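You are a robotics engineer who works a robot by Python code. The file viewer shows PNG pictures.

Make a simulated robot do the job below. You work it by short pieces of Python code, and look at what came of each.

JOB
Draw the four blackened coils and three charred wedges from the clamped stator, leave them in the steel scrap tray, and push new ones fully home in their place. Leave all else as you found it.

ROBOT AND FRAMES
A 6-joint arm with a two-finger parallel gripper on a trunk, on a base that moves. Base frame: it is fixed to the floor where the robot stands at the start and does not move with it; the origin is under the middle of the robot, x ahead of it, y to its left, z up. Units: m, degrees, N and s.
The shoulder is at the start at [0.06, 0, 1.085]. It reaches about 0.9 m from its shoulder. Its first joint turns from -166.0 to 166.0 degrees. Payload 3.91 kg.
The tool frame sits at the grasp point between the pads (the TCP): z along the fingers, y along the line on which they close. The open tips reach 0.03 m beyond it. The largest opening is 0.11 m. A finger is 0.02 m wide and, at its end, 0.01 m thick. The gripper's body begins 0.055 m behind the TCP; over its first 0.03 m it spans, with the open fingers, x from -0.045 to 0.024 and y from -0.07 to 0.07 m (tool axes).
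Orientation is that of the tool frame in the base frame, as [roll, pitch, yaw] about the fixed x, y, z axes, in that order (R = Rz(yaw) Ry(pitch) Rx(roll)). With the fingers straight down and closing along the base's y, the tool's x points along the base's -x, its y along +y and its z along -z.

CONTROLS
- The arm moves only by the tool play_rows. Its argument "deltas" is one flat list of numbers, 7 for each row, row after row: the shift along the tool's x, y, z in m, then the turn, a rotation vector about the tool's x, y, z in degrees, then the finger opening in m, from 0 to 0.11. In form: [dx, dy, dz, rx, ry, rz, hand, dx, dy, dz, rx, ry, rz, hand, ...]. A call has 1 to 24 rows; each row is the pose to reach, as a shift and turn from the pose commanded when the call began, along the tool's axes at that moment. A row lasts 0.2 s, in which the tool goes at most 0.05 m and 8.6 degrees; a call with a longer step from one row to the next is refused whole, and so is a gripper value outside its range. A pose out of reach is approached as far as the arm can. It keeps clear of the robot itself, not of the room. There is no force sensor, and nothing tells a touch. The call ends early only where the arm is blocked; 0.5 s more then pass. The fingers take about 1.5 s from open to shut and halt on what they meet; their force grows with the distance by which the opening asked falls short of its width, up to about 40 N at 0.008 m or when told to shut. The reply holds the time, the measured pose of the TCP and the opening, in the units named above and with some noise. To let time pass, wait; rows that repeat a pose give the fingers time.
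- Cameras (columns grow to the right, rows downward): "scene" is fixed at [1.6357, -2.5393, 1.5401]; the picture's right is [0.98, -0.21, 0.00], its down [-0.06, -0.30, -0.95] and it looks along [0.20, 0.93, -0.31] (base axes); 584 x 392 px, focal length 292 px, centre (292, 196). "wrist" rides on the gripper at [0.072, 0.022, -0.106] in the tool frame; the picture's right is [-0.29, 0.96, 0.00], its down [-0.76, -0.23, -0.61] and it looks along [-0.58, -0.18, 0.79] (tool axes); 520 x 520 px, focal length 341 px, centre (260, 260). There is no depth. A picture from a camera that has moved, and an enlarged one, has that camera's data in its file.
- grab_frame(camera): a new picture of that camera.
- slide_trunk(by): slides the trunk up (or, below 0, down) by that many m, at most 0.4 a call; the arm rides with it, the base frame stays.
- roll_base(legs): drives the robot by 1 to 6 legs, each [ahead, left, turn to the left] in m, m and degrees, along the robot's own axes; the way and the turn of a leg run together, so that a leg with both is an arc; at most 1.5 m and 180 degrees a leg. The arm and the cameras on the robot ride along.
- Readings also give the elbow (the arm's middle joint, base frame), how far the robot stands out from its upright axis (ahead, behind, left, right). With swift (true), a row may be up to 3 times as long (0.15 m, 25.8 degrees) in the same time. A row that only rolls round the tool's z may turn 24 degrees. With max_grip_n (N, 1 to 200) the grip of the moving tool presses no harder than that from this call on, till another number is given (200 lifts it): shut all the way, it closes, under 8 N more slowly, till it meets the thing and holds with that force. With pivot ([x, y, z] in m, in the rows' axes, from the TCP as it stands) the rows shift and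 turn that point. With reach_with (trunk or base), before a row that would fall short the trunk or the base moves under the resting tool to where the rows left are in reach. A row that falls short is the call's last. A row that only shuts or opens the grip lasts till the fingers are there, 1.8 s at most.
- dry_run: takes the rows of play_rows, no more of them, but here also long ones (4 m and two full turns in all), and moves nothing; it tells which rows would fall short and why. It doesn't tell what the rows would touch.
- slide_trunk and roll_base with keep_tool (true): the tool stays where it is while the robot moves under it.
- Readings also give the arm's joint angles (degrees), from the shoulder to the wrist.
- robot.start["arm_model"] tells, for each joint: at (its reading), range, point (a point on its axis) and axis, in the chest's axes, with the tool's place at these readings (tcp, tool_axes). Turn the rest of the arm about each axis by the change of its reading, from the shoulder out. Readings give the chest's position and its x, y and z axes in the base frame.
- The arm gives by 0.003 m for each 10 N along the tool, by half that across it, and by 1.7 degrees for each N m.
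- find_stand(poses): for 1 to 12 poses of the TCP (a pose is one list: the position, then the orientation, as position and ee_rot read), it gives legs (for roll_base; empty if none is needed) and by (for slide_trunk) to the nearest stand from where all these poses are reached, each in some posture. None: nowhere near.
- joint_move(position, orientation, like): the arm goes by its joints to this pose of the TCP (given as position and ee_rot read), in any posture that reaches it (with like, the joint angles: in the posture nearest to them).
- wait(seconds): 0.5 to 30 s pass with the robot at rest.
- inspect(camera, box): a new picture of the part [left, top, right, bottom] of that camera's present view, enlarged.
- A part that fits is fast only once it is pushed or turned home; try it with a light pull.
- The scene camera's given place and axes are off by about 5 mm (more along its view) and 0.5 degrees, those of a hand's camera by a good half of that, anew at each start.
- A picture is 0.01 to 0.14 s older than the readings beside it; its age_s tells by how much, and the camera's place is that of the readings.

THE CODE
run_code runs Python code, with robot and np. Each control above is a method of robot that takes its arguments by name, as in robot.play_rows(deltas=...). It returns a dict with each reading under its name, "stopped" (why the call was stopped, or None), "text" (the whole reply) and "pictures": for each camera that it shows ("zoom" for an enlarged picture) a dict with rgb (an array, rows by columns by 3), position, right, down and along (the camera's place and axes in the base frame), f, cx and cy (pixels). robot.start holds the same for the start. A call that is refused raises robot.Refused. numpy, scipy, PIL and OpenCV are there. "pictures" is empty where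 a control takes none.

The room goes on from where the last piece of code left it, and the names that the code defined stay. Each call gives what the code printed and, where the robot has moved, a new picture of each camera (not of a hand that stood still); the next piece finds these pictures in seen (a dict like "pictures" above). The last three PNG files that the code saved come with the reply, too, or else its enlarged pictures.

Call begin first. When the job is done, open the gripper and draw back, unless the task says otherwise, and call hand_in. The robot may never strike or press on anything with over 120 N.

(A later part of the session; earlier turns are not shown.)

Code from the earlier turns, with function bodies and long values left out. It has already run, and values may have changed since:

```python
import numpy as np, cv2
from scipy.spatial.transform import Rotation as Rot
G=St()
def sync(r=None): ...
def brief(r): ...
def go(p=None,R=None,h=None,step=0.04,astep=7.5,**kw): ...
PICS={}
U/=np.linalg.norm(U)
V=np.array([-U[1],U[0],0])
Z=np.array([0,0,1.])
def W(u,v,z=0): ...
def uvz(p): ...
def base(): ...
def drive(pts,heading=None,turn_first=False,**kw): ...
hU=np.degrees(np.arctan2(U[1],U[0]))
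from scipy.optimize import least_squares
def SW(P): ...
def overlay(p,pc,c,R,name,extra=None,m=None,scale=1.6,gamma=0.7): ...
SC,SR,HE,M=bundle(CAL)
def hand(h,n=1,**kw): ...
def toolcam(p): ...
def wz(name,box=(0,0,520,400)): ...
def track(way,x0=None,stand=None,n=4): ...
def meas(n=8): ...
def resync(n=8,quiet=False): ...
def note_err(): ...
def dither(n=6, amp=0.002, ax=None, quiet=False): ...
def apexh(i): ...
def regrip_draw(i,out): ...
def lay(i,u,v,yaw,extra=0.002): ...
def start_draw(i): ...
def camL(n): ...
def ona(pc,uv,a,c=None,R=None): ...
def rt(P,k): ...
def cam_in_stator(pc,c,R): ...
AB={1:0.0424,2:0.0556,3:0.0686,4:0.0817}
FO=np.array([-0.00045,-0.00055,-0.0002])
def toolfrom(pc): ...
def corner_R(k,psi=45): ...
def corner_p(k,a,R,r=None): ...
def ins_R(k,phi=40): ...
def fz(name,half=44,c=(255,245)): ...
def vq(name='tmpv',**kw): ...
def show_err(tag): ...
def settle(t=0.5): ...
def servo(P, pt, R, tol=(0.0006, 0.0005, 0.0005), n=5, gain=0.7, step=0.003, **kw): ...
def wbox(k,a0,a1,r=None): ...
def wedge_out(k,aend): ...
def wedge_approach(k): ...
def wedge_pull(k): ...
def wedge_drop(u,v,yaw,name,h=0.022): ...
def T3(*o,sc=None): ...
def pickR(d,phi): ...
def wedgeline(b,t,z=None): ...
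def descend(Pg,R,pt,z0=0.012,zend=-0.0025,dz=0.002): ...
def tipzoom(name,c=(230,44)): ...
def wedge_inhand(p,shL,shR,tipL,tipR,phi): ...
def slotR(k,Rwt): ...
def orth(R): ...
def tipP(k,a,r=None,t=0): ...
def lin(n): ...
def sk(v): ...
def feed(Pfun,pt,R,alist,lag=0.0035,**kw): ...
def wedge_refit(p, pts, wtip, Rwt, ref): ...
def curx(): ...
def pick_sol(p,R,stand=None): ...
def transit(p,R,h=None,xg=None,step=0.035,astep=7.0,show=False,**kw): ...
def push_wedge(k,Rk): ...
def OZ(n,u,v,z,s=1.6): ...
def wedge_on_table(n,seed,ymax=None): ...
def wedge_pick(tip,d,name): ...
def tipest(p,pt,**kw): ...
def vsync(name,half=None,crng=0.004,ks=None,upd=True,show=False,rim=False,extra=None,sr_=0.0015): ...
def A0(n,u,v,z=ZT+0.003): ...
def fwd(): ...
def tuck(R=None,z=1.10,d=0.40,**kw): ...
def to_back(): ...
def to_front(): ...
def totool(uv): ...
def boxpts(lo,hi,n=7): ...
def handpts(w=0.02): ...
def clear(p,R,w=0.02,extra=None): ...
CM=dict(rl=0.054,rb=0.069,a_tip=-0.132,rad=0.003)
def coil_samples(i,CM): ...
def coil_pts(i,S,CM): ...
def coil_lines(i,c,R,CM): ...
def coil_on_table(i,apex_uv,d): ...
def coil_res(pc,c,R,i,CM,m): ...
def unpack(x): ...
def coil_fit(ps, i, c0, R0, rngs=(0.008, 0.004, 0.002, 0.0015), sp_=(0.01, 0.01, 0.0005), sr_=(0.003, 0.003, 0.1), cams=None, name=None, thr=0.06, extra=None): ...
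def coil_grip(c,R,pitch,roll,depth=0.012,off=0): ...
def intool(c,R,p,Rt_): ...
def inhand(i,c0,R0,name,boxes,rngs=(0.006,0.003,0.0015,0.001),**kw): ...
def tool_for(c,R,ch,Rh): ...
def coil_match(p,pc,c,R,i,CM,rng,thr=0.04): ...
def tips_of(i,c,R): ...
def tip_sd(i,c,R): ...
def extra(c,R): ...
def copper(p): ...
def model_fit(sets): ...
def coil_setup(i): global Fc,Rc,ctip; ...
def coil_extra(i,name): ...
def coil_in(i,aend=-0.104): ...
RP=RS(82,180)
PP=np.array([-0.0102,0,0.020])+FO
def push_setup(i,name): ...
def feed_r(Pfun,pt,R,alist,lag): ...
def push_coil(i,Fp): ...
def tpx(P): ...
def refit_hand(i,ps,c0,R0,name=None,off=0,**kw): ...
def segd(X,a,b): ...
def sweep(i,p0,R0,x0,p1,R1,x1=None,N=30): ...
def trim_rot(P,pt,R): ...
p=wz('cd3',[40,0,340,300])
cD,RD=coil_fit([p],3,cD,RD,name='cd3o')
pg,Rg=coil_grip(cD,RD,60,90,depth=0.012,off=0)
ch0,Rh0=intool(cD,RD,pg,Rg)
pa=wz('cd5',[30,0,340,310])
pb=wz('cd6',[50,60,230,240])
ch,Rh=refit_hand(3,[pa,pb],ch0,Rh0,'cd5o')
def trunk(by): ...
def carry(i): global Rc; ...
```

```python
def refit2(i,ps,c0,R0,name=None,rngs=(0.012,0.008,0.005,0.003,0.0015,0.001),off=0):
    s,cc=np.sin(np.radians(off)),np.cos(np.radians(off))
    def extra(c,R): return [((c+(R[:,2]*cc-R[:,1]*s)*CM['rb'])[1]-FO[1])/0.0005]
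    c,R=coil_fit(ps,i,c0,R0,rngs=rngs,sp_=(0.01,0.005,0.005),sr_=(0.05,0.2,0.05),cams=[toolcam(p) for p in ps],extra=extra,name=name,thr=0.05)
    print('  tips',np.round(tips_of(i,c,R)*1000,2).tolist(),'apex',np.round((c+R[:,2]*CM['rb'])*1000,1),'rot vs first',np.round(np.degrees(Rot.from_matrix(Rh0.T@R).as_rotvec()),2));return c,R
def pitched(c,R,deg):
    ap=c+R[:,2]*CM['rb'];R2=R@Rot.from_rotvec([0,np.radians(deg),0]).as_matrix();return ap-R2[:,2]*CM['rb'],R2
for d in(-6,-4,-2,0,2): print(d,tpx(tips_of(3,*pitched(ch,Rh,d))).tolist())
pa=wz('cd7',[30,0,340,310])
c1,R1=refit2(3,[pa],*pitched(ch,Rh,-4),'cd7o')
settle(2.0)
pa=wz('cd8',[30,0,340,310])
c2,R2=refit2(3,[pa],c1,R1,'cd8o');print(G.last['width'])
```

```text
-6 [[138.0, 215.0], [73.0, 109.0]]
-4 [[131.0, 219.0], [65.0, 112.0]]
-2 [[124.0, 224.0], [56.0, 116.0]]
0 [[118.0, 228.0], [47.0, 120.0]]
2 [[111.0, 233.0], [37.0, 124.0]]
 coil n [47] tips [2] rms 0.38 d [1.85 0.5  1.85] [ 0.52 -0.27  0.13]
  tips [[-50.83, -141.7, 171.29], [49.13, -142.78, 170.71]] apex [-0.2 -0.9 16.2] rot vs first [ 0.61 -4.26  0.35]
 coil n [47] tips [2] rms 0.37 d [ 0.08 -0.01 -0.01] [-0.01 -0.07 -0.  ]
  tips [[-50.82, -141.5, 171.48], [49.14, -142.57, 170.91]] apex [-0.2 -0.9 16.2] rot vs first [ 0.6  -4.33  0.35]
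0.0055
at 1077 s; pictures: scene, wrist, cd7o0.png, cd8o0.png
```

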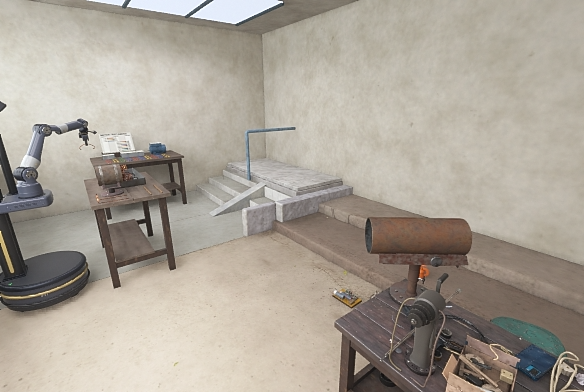

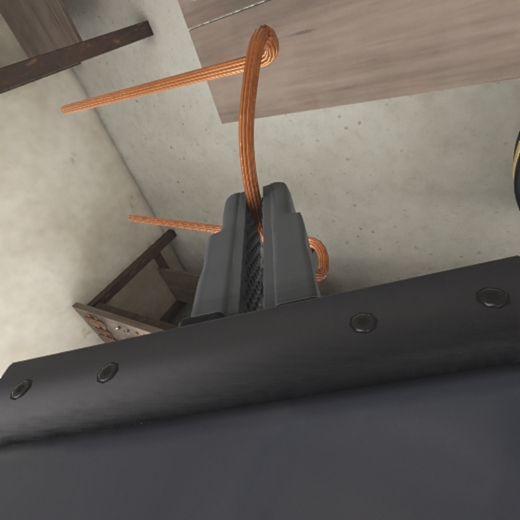

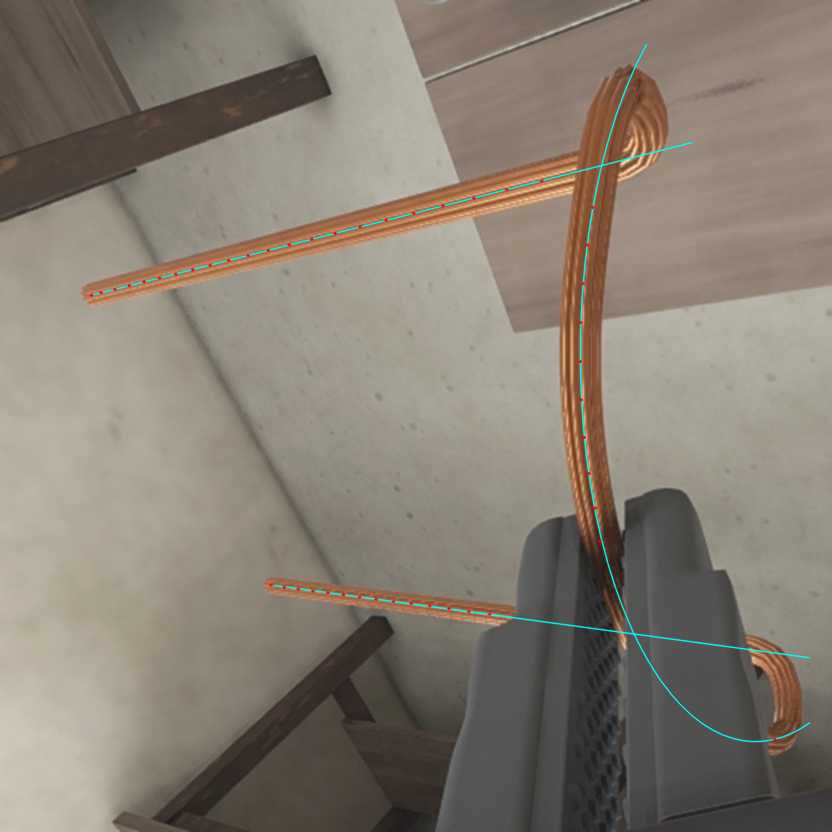

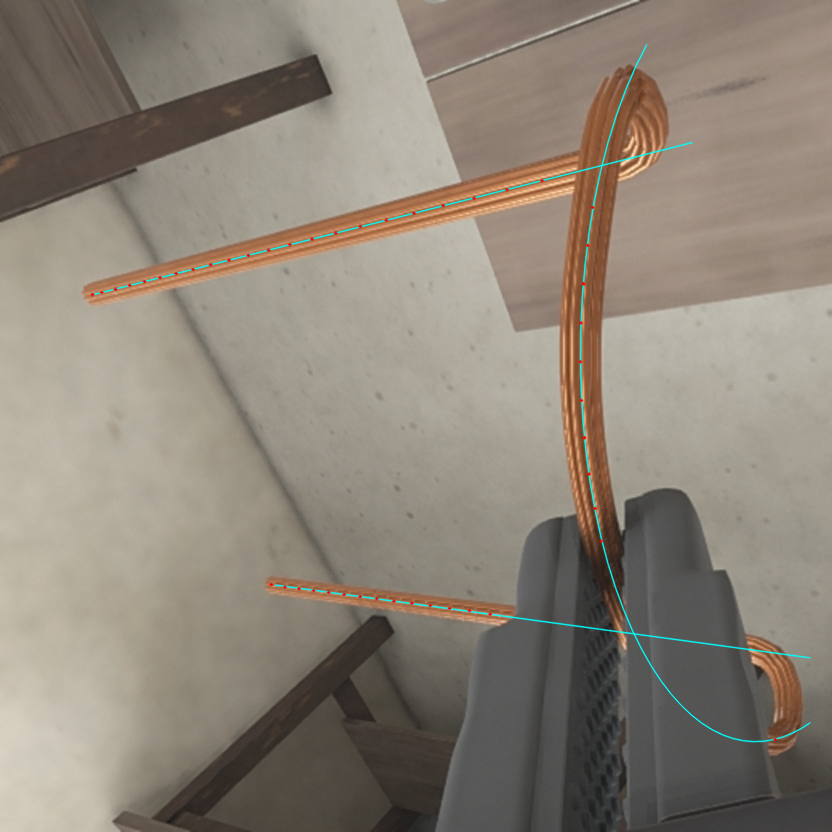

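```python
ch,Rh=c2,R2
def carry(i,tilt=30,dz=0.23,d=0.37):
    coil_setup(i);b=base()
    Rcar=Rot.from_euler('z',b[2]-(hU+180),degrees=True).as_matrix()@Rc
    Rcar=Rot.from_rotvec(np.cross(Z,fwd())*np.radians(tilt)).as_matrix()@Rcar
    p=np.array([b[0],b[1],G.last['chest position'][2]+dz])+fwd()*d
    sweep(i,G.p,G.R,curx(),p,Rcar);t=p+Rcar@ctip;print('  tips z %.3f ahead %.3f'%(t[2],(t-np.r_[b[:2],0])@fwd()));return p,Rcar
for tl in(25,30,35): pc_,Rcar=carry(3,tl)
pc_,Rcar=carry(3,32)
transit(pc_,Rcar,step=0.015,astep=3.5,show=True,quiet=True);settle()
pa=wz('cd9',[30,0,340,310]);c3,R3=refit2(3,[pa],ch,Rh,'cd9o')
```

```text
min base,upper,fore,stator,above tray rim,-e,J5,J6 [ 343.  319.  221.   80.  266.   -0.  -98. -144.] end [ -1.  -4.  76.   0.  98. -89.]
  tips z 1.120 ahead 0.539
  min base,upper,fore,stator,above tray rim,-e,J5,J6 [ 340.  307.  219.   66.  257.   -0. -103. -144.] end [ -1.  -1.  73.   0. 103. -89.]
  tips z 1.106 ahead 0.525
  min base,upper,fore,stator,above tray rim,-e,J5,J6 [ 336.  295.  216.   54.  246.   -0. -108. -144.] end [ -1.   2.  71.   0. 108. -89.]
  tips z 1.093 ahead 0.511
  min base,upper,fore,stator,above tray rim,-e,J5,J6 [ 338.  302.  218.   61.  253.   -0. -105. -144.] end [ -1.   0.  72.   0. 105. -89.]
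  tips z 1.101 ahead 0.520
transit [ -37.   37.   43.   23.   82. -144.] -> [ -1.   0.  72.   0. 105. -89.] 29 max tool z up -0.8753748764317331
 coil n [52] tips [2] rms 0.68 d [-1.23 -0.38 -1.45] [-0.39  0.08 -0.05]
  tips [[-50.86, -142.07, 172.86], [49.1, -142.68, 172.8]] apex [-0.1 -1.  18. ] rot vs first [ 0.22 -4.25  0.28]
at 1085 s; pictures: scene, wrist, cd9o0.png
```

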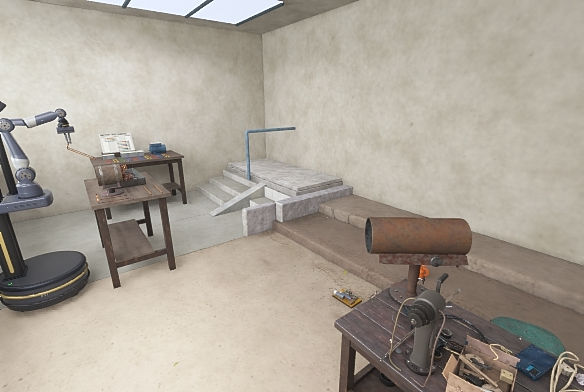

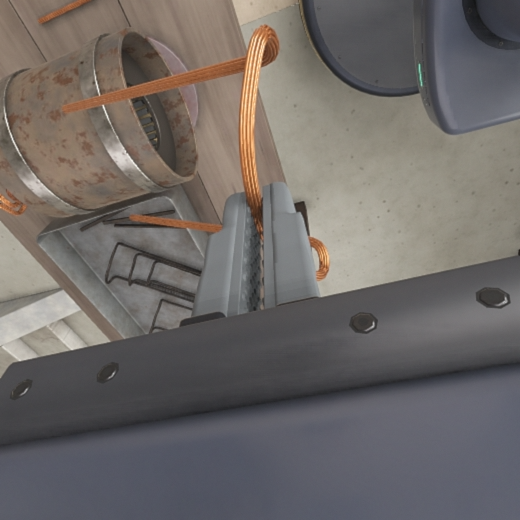

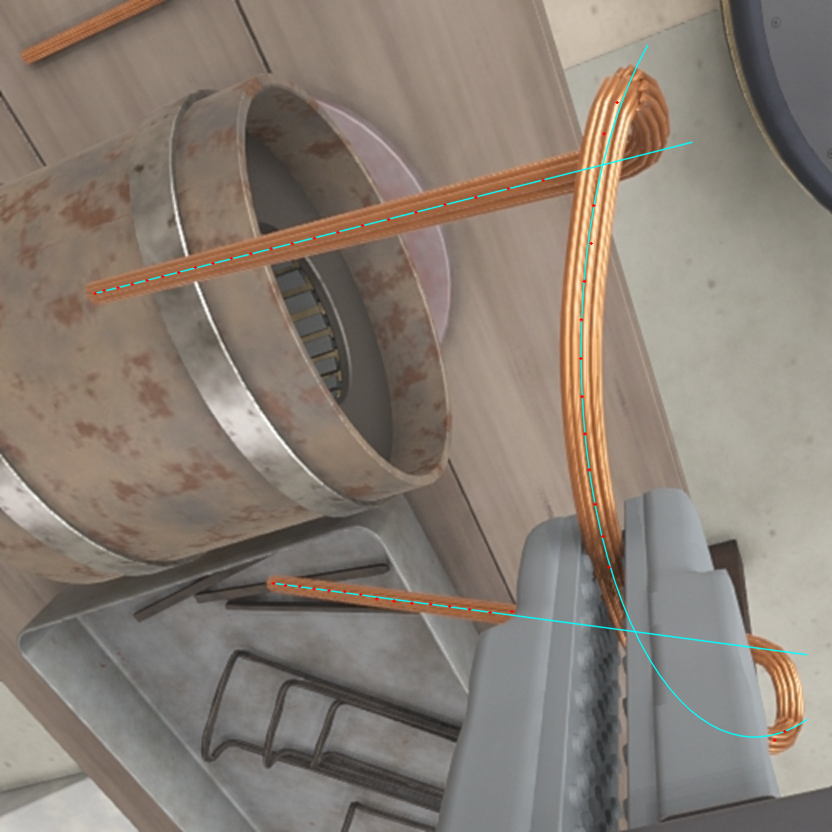

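```python
drive([W(-0.62,-0.1),W(-0.62,-0.74)],hU+90)
pa=wz('cd10',[30,0,340,310]);c3,R3=refit2(3,[pa],ch,Rh,'cd10o')
rot=np.degrees(Rot.from_matrix(Rh.T@R3).magnitude())
if rot<3:
    drive([W(0.1,-0.74),W(0.81,-0.74)],hU+160)
    pa=wz('cd11',[30,0,340,310]);pb=wz('cd12',[50,70,230,250]);c3,R3=refit2(3,[pa,pb],c3,R3,'cd11o')
```

```text
t 1092.7 pos [0.1779, -0.3743, 1.2679] rot [-177.5, -0.1, 25.2] w 0.0055 J [-0.6, -0.1, 0.0, 72.5, -0.1, 105.1, -89.1] stop None
 base [0.3391, -0.7071, 115.3] [-0.6198 -0.7422  0.    ]
 coil n [49] tips [2] rms 0.45 d [-0.58 -0.31 -0.96] [-0.26 -0.15 -0.01]
  tips [[-50.99, -141.32, 172.89], [48.97, -142.12, 172.68]] apex [-0.2 -1.  17.4] rot vs first [ 0.35 -4.48  0.33]
t 1103.0 pos [1.2747, -0.1286, 1.2673] rot [-177.4, -0.1, 93.4] w 0.0055 J [-0.6, -0.1, 0.0, 72.5, -0.1, 105.1, -89.1] stop None
 base [1.638, -0.0972, -176.3] [ 0.8151 -0.7295  0.    ]
 coil n [47, 30] tips [2, 2] rms 0.39 d [-0.74 -0.26 -0.79] [-0.24 -0.02 -0.05]
  tips [[-50.99, -141.6, 173.87], [48.97, -142.1, 173.95]] apex [-0.2 -1.1 18.5] rot vs first [ 0.11 -4.5   0.27]
at 1103 s; pictures: scene, wrist, cd10o0.png, cd11o0.png, cd11o1.png
```

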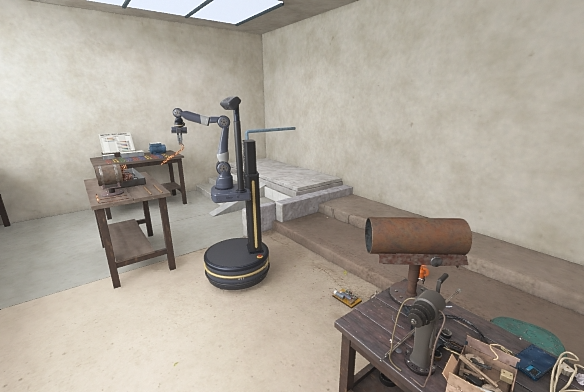

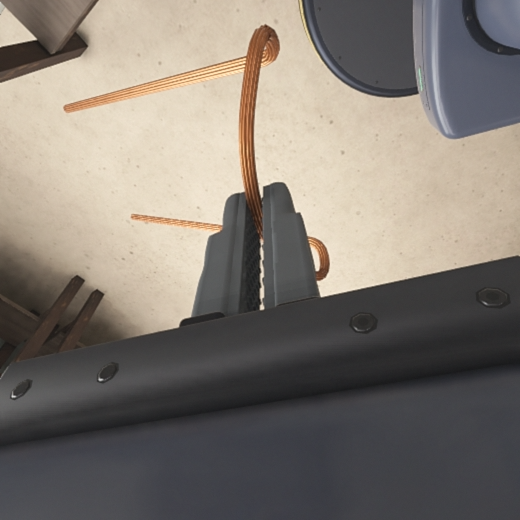

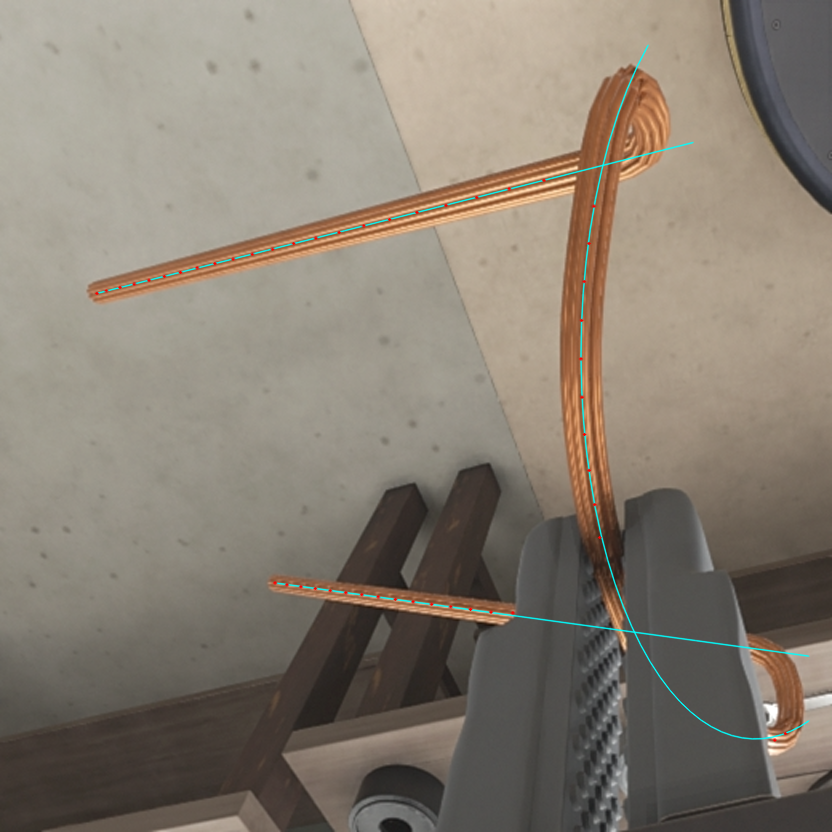

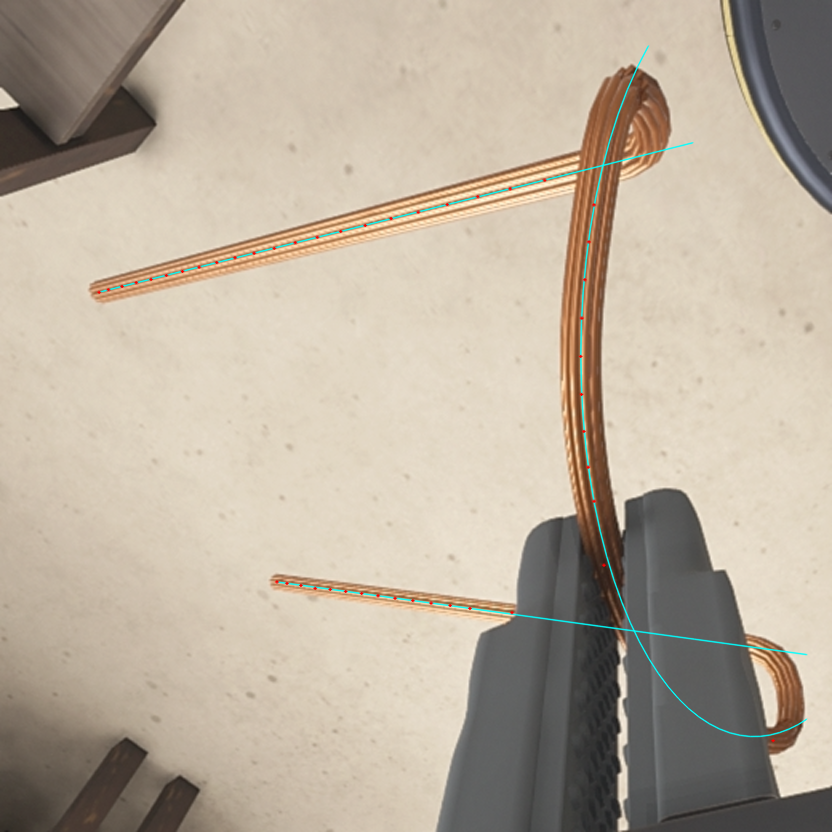

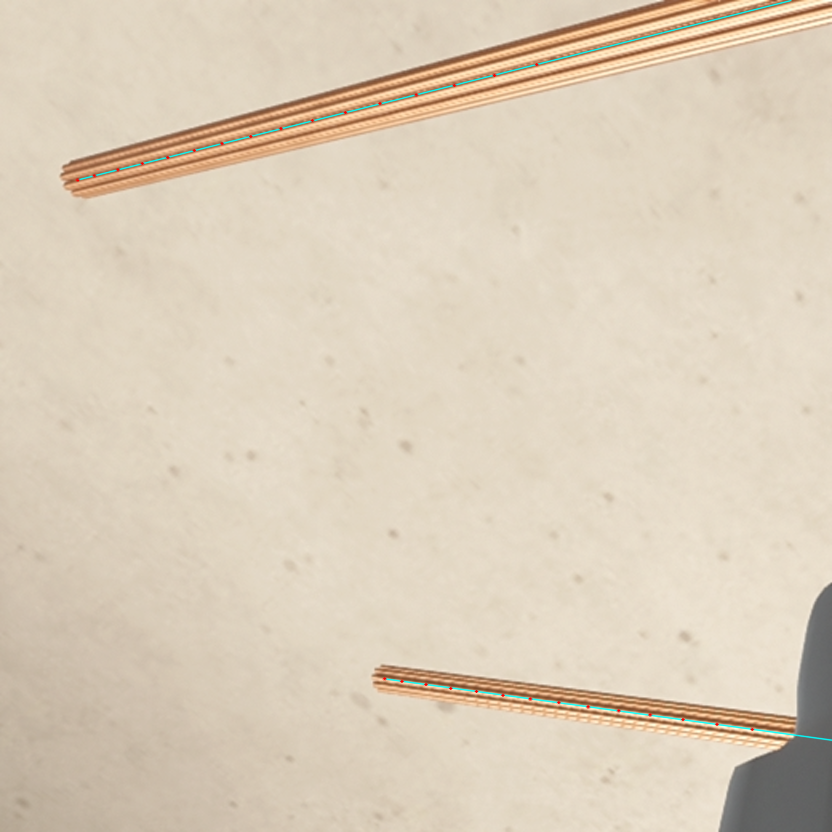

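```python
ch,Rh=c3,R3
drive([W(0.80,-0.4),W(0.80,-0.165)])
coil_setup(3)
for a in (0.14,0.03,-0.104):
    p=Fc(a)-Rc@ctip;print(a,np.round(uvz(p),3),np.round(pick_sol(p,Rc)))
clear(p,Rc,0.018)
print(np.round(pick_sol(SW([AB[3],0,CM['rb']])-RP@PP,RP)))
pT=Fc(0.13,0,0.03)-Rc@ctip
sweep(3,G.p,G.R,curx(),pT,Rc);print(np.round(uvz(G.p),3),np.round(uvz(pT),3))
```

```text
t 1106.8 pos [1.0274, 0.3733, 1.2674] rot [-177.4, 0.0, 93.2] w 0.0055 J [0.6, 0.6, 0.0, 72.0, 0.2, 105.0, -90.2] stop None
 base [1.3952, 0.3999, -176.7] [ 0.8016 -0.1764  0.    ]
0.14 [ 0.443 -0.01   1.032] [  19.    1.  120.   38.   38. -156.]
0.03 [ 0.333 -0.01   1.033] [   7.   15.  105.   31.   33. -140.]
-0.104 [ 0.199 -0.01   1.033] [  -1.   32.   82.   21.   36. -123.]
   body {'house': 116, 'side': 110, 'low': 144, 'tray': 229, 'table': 258}
   cam {'house': 185, 'side': 169, 'low': 196, 'tray': 248, 'table': 306}
   wrist {'house': 167, 'side': 156, 'low': 199, 'tray': 281, 'table': 313}
   fing {'house': 76, 'side': 49, 'low': 56, 'tray': 203, 'table': 218}
[ -5.  46.  51.   3.  76. -17.]
  min base,upper,fore,stator,above tray rim,-e,J5,J6 [ 320.  306.  220.   43.  157.   -0. -105. -149.] end [  18.   -1.  116.   33.   42. -149.]
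[ 0.456 -0.047  1.267] [ 0.433 -0.01   1.062]
at 1107 s; pictures: scene, wrist
```

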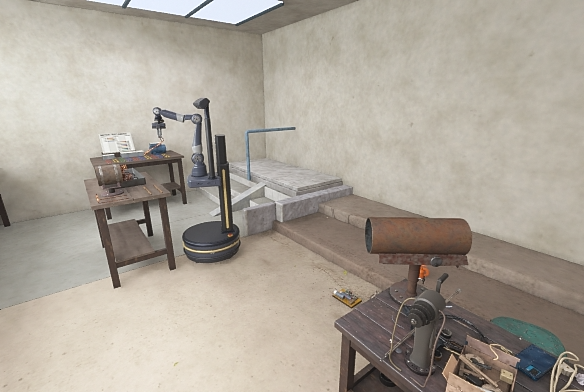

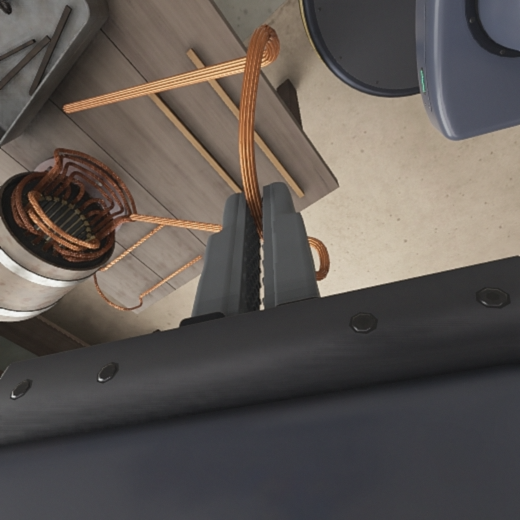

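```python
transit(Fc(0.145,0,0.02)-Rc@ctip,Rc,step=0.007,astep=1.5,show=True,quiet=True);settle()
def refit3(i,ps,c0,R0,name=None,rngs=(0.003,0.0015,0.001),az=0.018):
    def extra(c,R):
        ap=c+R[:,2]*CM['rb'];return [(ap[1]+0.001)/0.0003,(ap[2]-az)/0.0004]
    c,R=coil_fit(ps,i,c0,R0,rngs=rngs,sp_=(0.002,0.002,0.002),sr_=(0.004,0.05,0.004),cams=[toolcam(p) for p in ps],extra=extra,name=name,thr=0.05)
    print('  tips',np.round(tips_of(i,c,R)*1000,2).tolist(),'apex',np.round((c+R[:,2]*CM['rb'])*1000,1),'rot vs first',np.round(np.degrees(Rot.from_matrix(Rh0.T@R).as_rotvec()),2));return c,R
pa=wz('cd13',[30,0,340,310]);pb=wz('cd14',[50,70,230,250]);c4,R4=refit3(3,[pa,pb],ch,Rh,'cd13o')
c5,R5=refit3(3,[PICS['cd11'],PICS['cd12']],ch,Rh)
```

```text
transit [  1.   1.  72.   0. 105. -90.] -> [  20.   -2.  119.   35.   42. -153.] 34 max tool z up -0.8214800808793696
 coil n [38, 20] tips [2, 2] rms 0.52 d [ 1.6  -0.19  0.24] [ 0.14 -1.31 -0.06]
  tips [[-51.0, -138.1, 176.96], [48.96, -138.65, 176.79]] apex [-0.5 -1.2 18.3] rot vs first [ 0.26 -5.8   0.21]
 coil n [46, 31] tips [2, 2] rms 0.41 d [0.22 0.05 0.22] [ 0.07 -0.04 -0.  ]
  tips [[-50.96, -141.45, 173.74], [49.0, -142.01, 173.72]] apex [-0.2 -1.1 18.2] rot vs first [ 0.18 -4.54  0.27]
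at 1116 s; pictures: scene, wrist, cd13o0.png, cd13o1.png
```

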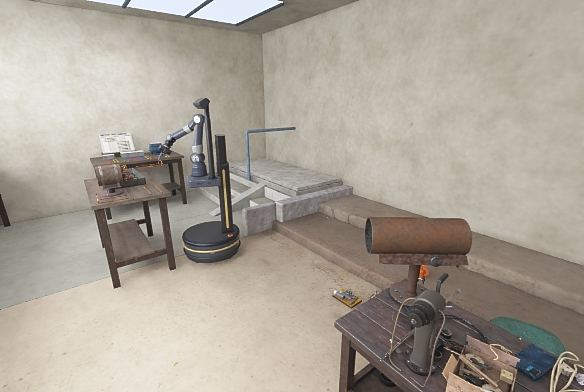

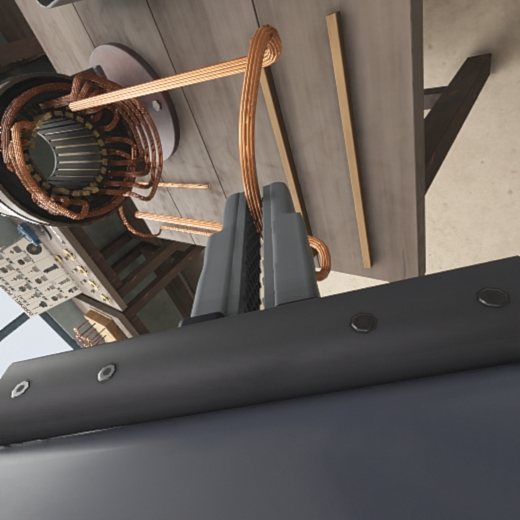

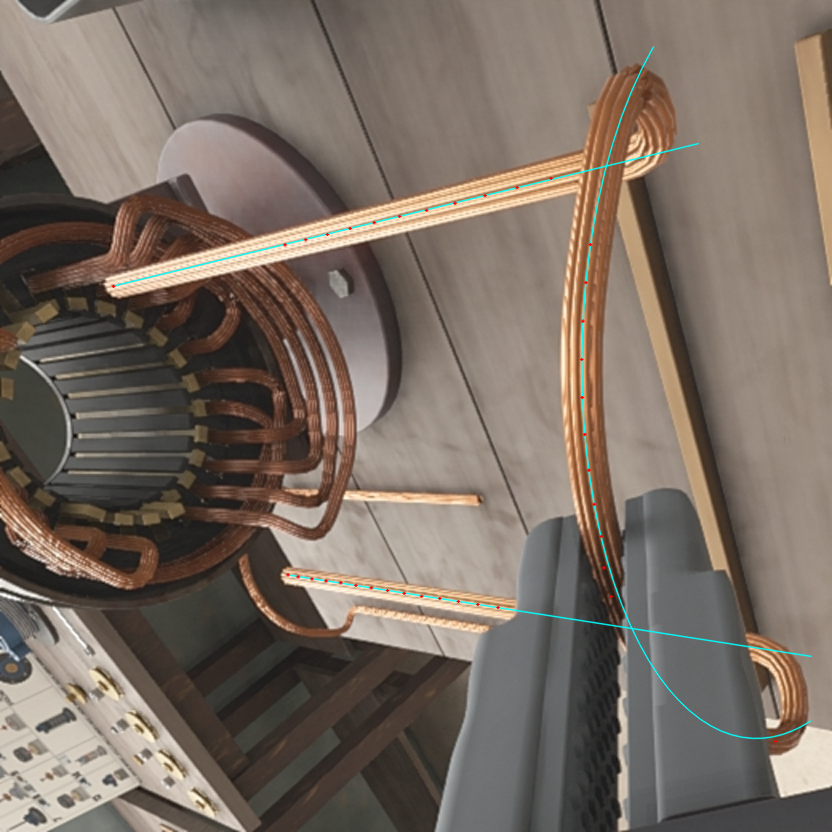

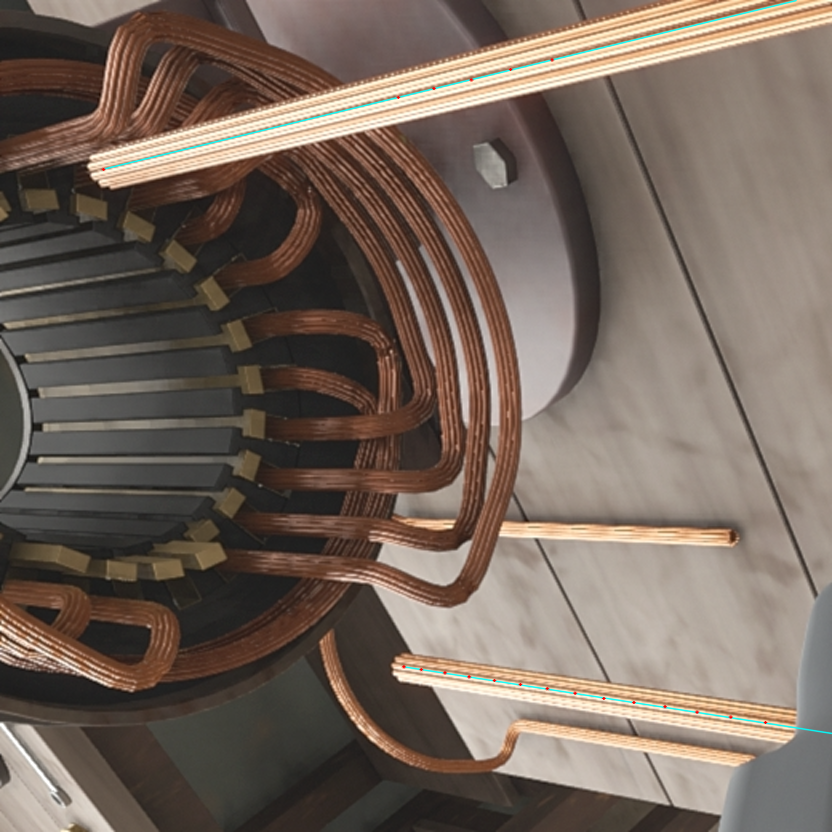

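```python
ch,Rh=c4,R4
def sag(i,name=None,box=(45,40,285,280),upd=True):
    global ch,Rh
    p=wz('sag',list(box));pc=toolcam(p);d=0.
    for rng in (0.003,0.0015,0.001):
        c,R=pitched(ch,Rh,d);m=coil_match(p,pc,c,R,i,CM,rng,0.05)
        def f(x):
            c,R=pitched(ch,Rh,x[0]);r=coil_res(pc,c,R,i,CM,m)/(0.00025*pc['f']/0.25);return np.sign(r)*np.sqrt(np.log1p(r*r))
        s=least_squares(f,[d],x_scale=0.1,diff_step=None);d=s.x[0]
    c,R=pitched(ch,Rh,d);print('  sag %.2f deg n %d tips %d rms %.2f'%(d,len(m),sum(q[0][0]=='tip' for q in m),np.sqrt(np.mean(s.fun**2))),'t',G.last['t'])
    if name: overlay(p,pc,None,None,name,coil_lines(i,c,R,CM),m=[q[1] for q in m],gamma=0.9)
    if upd: ch,Rh=c,R
    return d
hand(0.0,1,max_grip_n=200)
for j in range(3): sag(3);settle(2.0)
sag(3,'sag1')
```

```text
t 1115.8 pos [1.0041, 0.408, 1.0519] rot [-145.1, -0.2, 114.5] w 0.0055 J [19.4, -2.7, 0.0, 119.6, 34.5, 40.7, -152.3] stop None
  err mm [ 1.5962  3.8686 -0.3076] deg [0.2778 0.1322 0.1602]
  sag -0.01 deg n 37 tips 2 rms 0.55 t 1115.8
  sag -0.08 deg n 37 tips 2 rms 0.56 t 1117.8
  sag -0.09 deg n 36 tips 2 rms 0.58 t 1119.8
  sag -0.08 deg n 37 tips 2 rms 0.56 t 1121.8
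at 1122 s; pictures: scene, wrist, sag1.png
```

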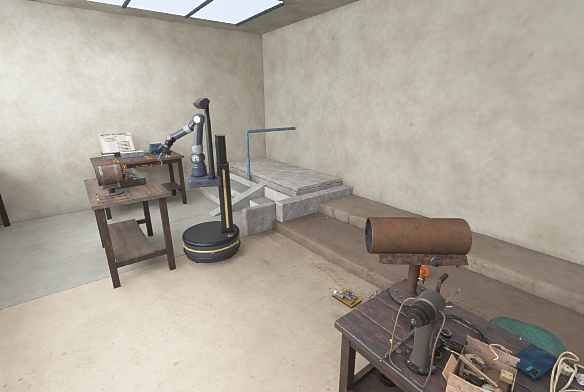

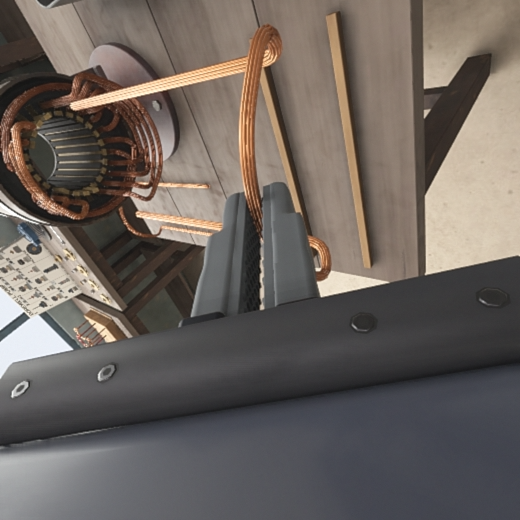

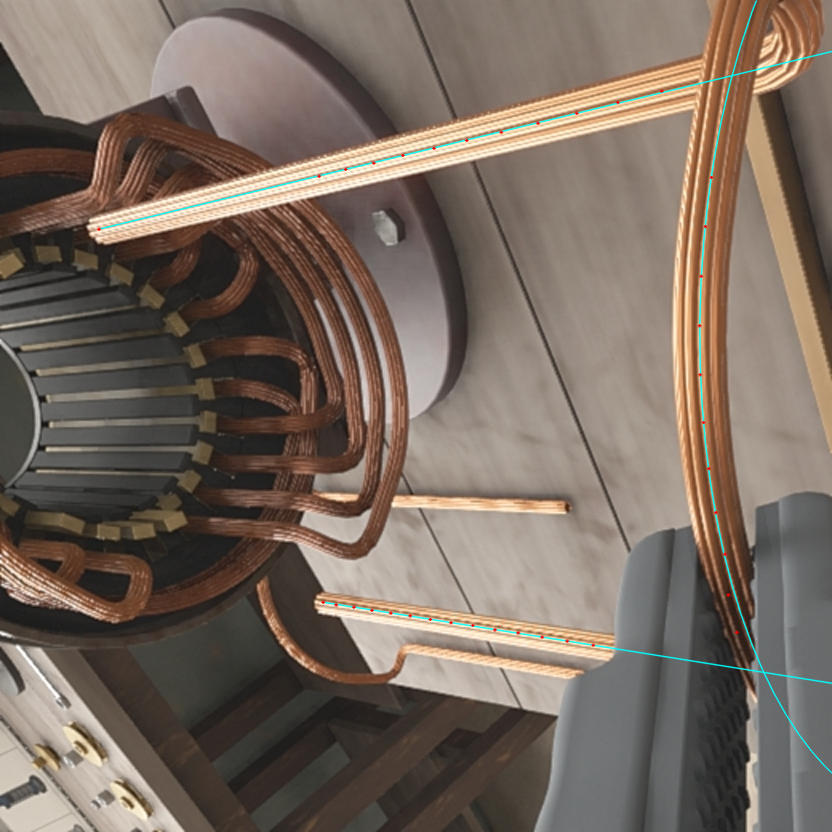

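```python
def servo2(i,a,tol=(0.001,0.0005,0.0005),n=5,gain=0.7,dz=0.0,step=0.004,rot=False,name=None):
    global ctip
    if rot: coil_setup(i)
    go(Fc(a,0,dz)-Rc@ctip,Rc,step=step,astep=1.0,quiet=True)
    for j in range(n+1):
        settle();tp,tR=vq();sag(i,name);old=ctip;ctip=tips_of(i,ch,Rh).mean(0);P=Fc(a,0,dz);e=tp+tR@ctip-P
        print('  servo a=%.0f err'%(a*1000),np.round(e@SR*1000,2),np.round(np.degrees(Rot.from_matrix(tR@Rh@SR.T).as_rotvec())@SR,2),'n',G.nfit)
        if np.all(np.abs(e@SR)<tol) or j==n: return e
        # move the tips by -gain*e
        G.p=P-Rc@ctip+gain*e;go(P-Rc@ctip,Rc,quiet=True)
coil_setup(3)
go(Fc(0.105)-Rc@ctip,Rc,step=0.006,quiet=True);go(Fc(0.085)-Rc@ctip,Rc,step=0.006,quiet=True);settle()
vsync('c3a',crng=0.006,show=True,extra=coil_extra(3,'c3a'));sag(3)
```

```text
loc n 87 med px 0.09 d mm [-0.4687  0.5917  0.8704] deg [ 0.0194 -0.0446  0.0205]
 vsync tip err mm [-0.299   1.4267  0.2354] deg [-0.0603 -0.2138  0.0081]
  sag -0.27 deg n 42 tips 2 rms 0.69 t 1125.4
at 1125 s; pictures: scene, wrist, c3ao.png
```

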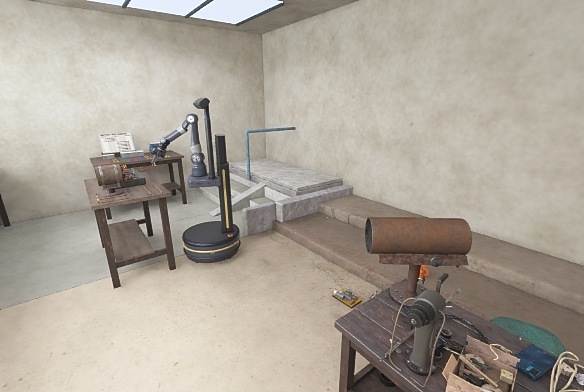

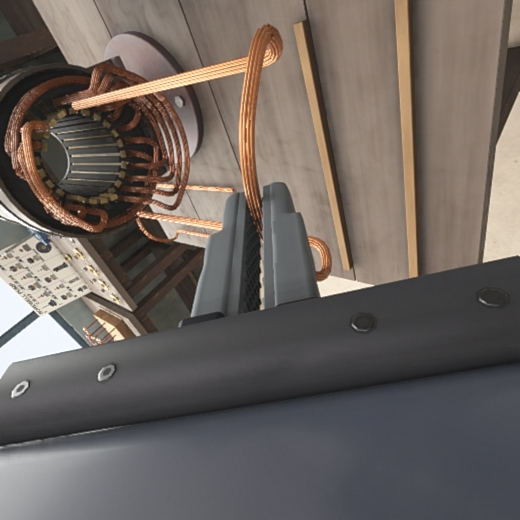

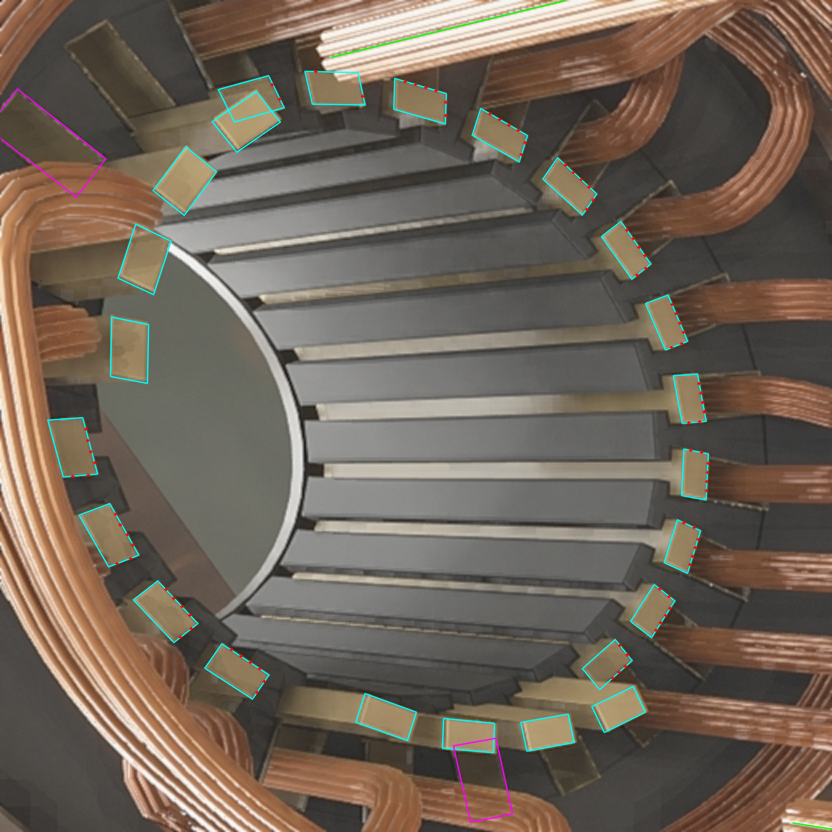

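```python
servo2(3,0.066,tol=(0.002,0.001,0.001),rot=True)
servo2(3,0.035,tol=(0.002,0.001,0.001))
servo2(3,0.010,tol=(0.001,0.0006,0.0006),rot=True,name='sag2')
vsync('c3b',crng=0.002,show=True,upd=False,half=75,extra=coil_extra(3,'c3b'))
```

```text
sag -0.10 deg n 43 tips 2 rms 0.65 t 1127.4
  servo a=66 err [0.03 0.78 0.72] [ 0.35  0.11 -0.02] n 84
  sag -0.06 deg n 46 tips 2 rms 0.65 t 1129.9
  servo a=35 err [0.21 0.89 0.21] [ 0.37  0.06 -0.06] n 81
  sag -0.09 deg n 41 tips 2 rms 0.85 t 1132.1
  servo a=10 err [0.13 0.76 0.91] [0.05 0.13 0.02] n 73
  sag -0.05 deg n 44 tips 2 rms 0.82 t 1133.1
  servo a=10 err [ 0.61  0.63 -0.37] [0.04 0.11 0.01] n 75
  sag -0.04 deg n 43 tips 2 rms 0.87 t 1134.3
  servo a=10 err [-0.26 -0.11  0.24] [ 0.1   0.01 -0.05] n 71
 loc n 70 med px 0.09 d mm [1.3107 0.7641 1.8891] deg [ 0.0034 -0.0495  0.0012]
 vsync tip err mm [-0.158  -0.4714 -0.2968] deg [ 0.1098  0.1964 -0.0771]
at 1134 s; pictures: scene, wrist, sag2.png, c3bo.png
```

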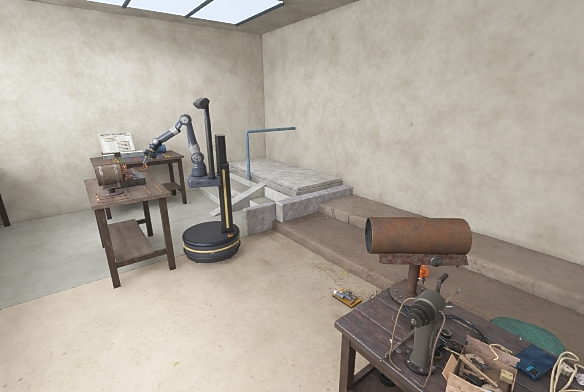

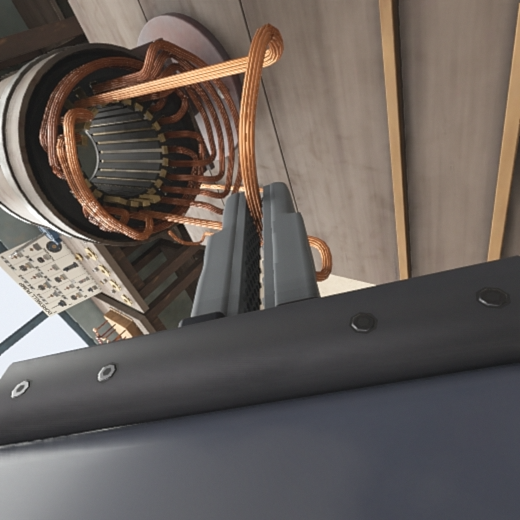

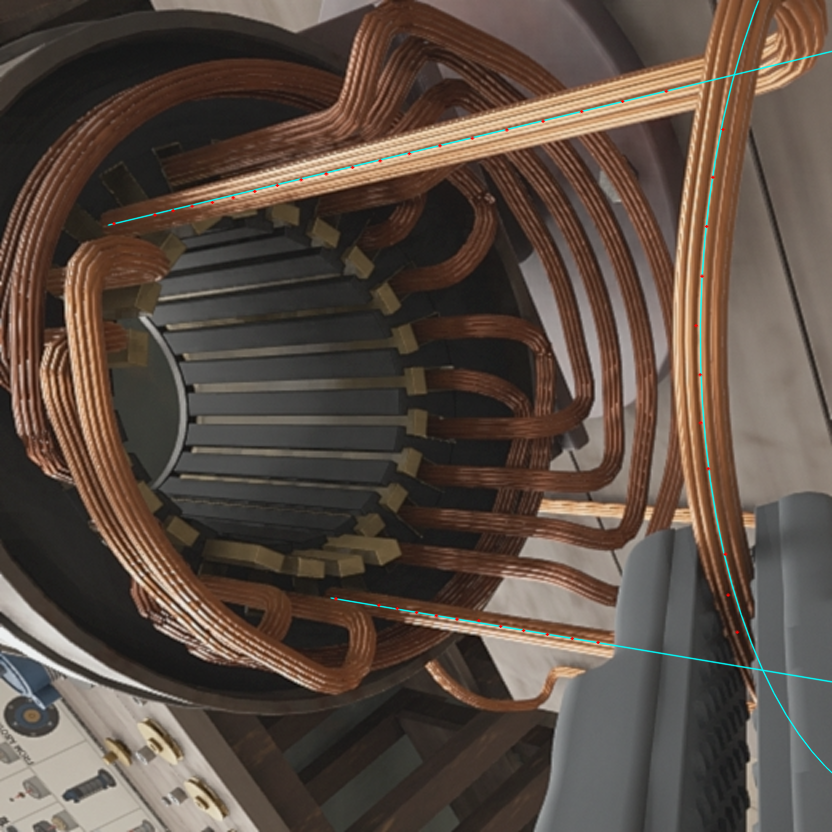

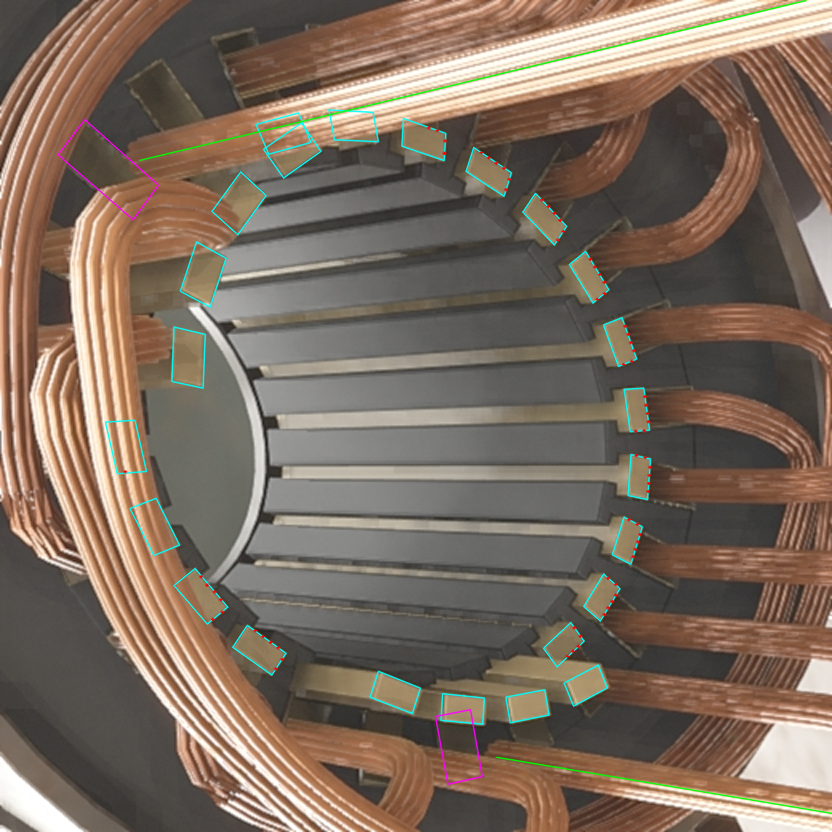

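```python
def enter(i,alist=(-0.002,-0.006,-0.010,-0.016,-0.024),dz=0.0002):
    for a in alist:
        go(Fc(a,0,dz)-Rc@ctip,Rc,step=0.002,quiet=True);settle();tp,tR=vq();d=sag(i,upd=False);e=(tp+tR@ctip-Fc(a))@SR
        print('  a %.1f err'%(a*1000),np.round(e*1000,2),'n',G.nfit,'w',G.last['width'])
        if e[0]>0.002 or abs(d)>0.9: print('BLOCKED?');return False
    return True
e=servo2(3,0.002,tol=(0.001,0.0005,0.00035),dz=0.0002)
if np.all(np.abs(e@SR)<(0.0012,0.0007,0.0005)): ok=enter(3);print(ok)
sag(3,'sag3',upd=False)
vsync('c3c',crng=0.002,show=True,upd=False,half=75,extra=coil_extra(3,'c3c'))
```

```text
sag -0.04 deg n 40 tips 2 rms 0.75 t 1135.6
  servo a=2 err [ 0.31 -0.58 -0.5 ] [0.04 0.08 0.02] n 68
  sag -0.05 deg n 40 tips 2 rms 0.75 t 1136.5
  servo a=2 err [-0.25 -0.14 -0.87] [ 0.04 -0.06  0.06] n 69
  sag -0.04 deg n 40 tips 2 rms 0.87 t 1137.4
  servo a=2 err [-0.69  0.21 -0.1 ] [ 0.07 -0.11  0.01] n 71
  sag -0.02 deg n 37 tips 0 rms 0.77 t 1138.8
  a -2.0 err [-0.55  0.64  0.48] n 71 w 0.0055
  sag -0.05 deg n 35 tips 0 rms 0.82 t 1140.0
  a -6.0 err [0.53 0.41 1.17] n 73 w 0.0055
  sag -0.16 deg n 34 tips 0 rms 0.86 t 1141.3
  a -10.0 err [ 0.   -0.11  1.19] n 70 w 0.0055
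  sag -0.09 deg n 32 tips 0 rms 0.96 t 1142.8
  a -16.0 err [0.26 0.15 0.75] n 64 w 0.0055
  sag -0.17 deg n 32 tips 0 rms 1.03 t 1144.6
  a -24.0 err [-0.48  0.12  1.25] n 68 w 0.0055
True
  sag -0.17 deg n 32 tips 0 rms 1.03 t 1144.6
 loc n 68 med px 0.11 d mm [-0.2569  0.0601  0.9299] deg [ 0.0025 -0.0309  0.0145]
 vsync tip err mm [-0.2337  0.3364  0.2219] deg [0.0805 0.2494 0.0771]
at 1145 s; pictures: scene, wrist, sag3.png, c3co.png
```

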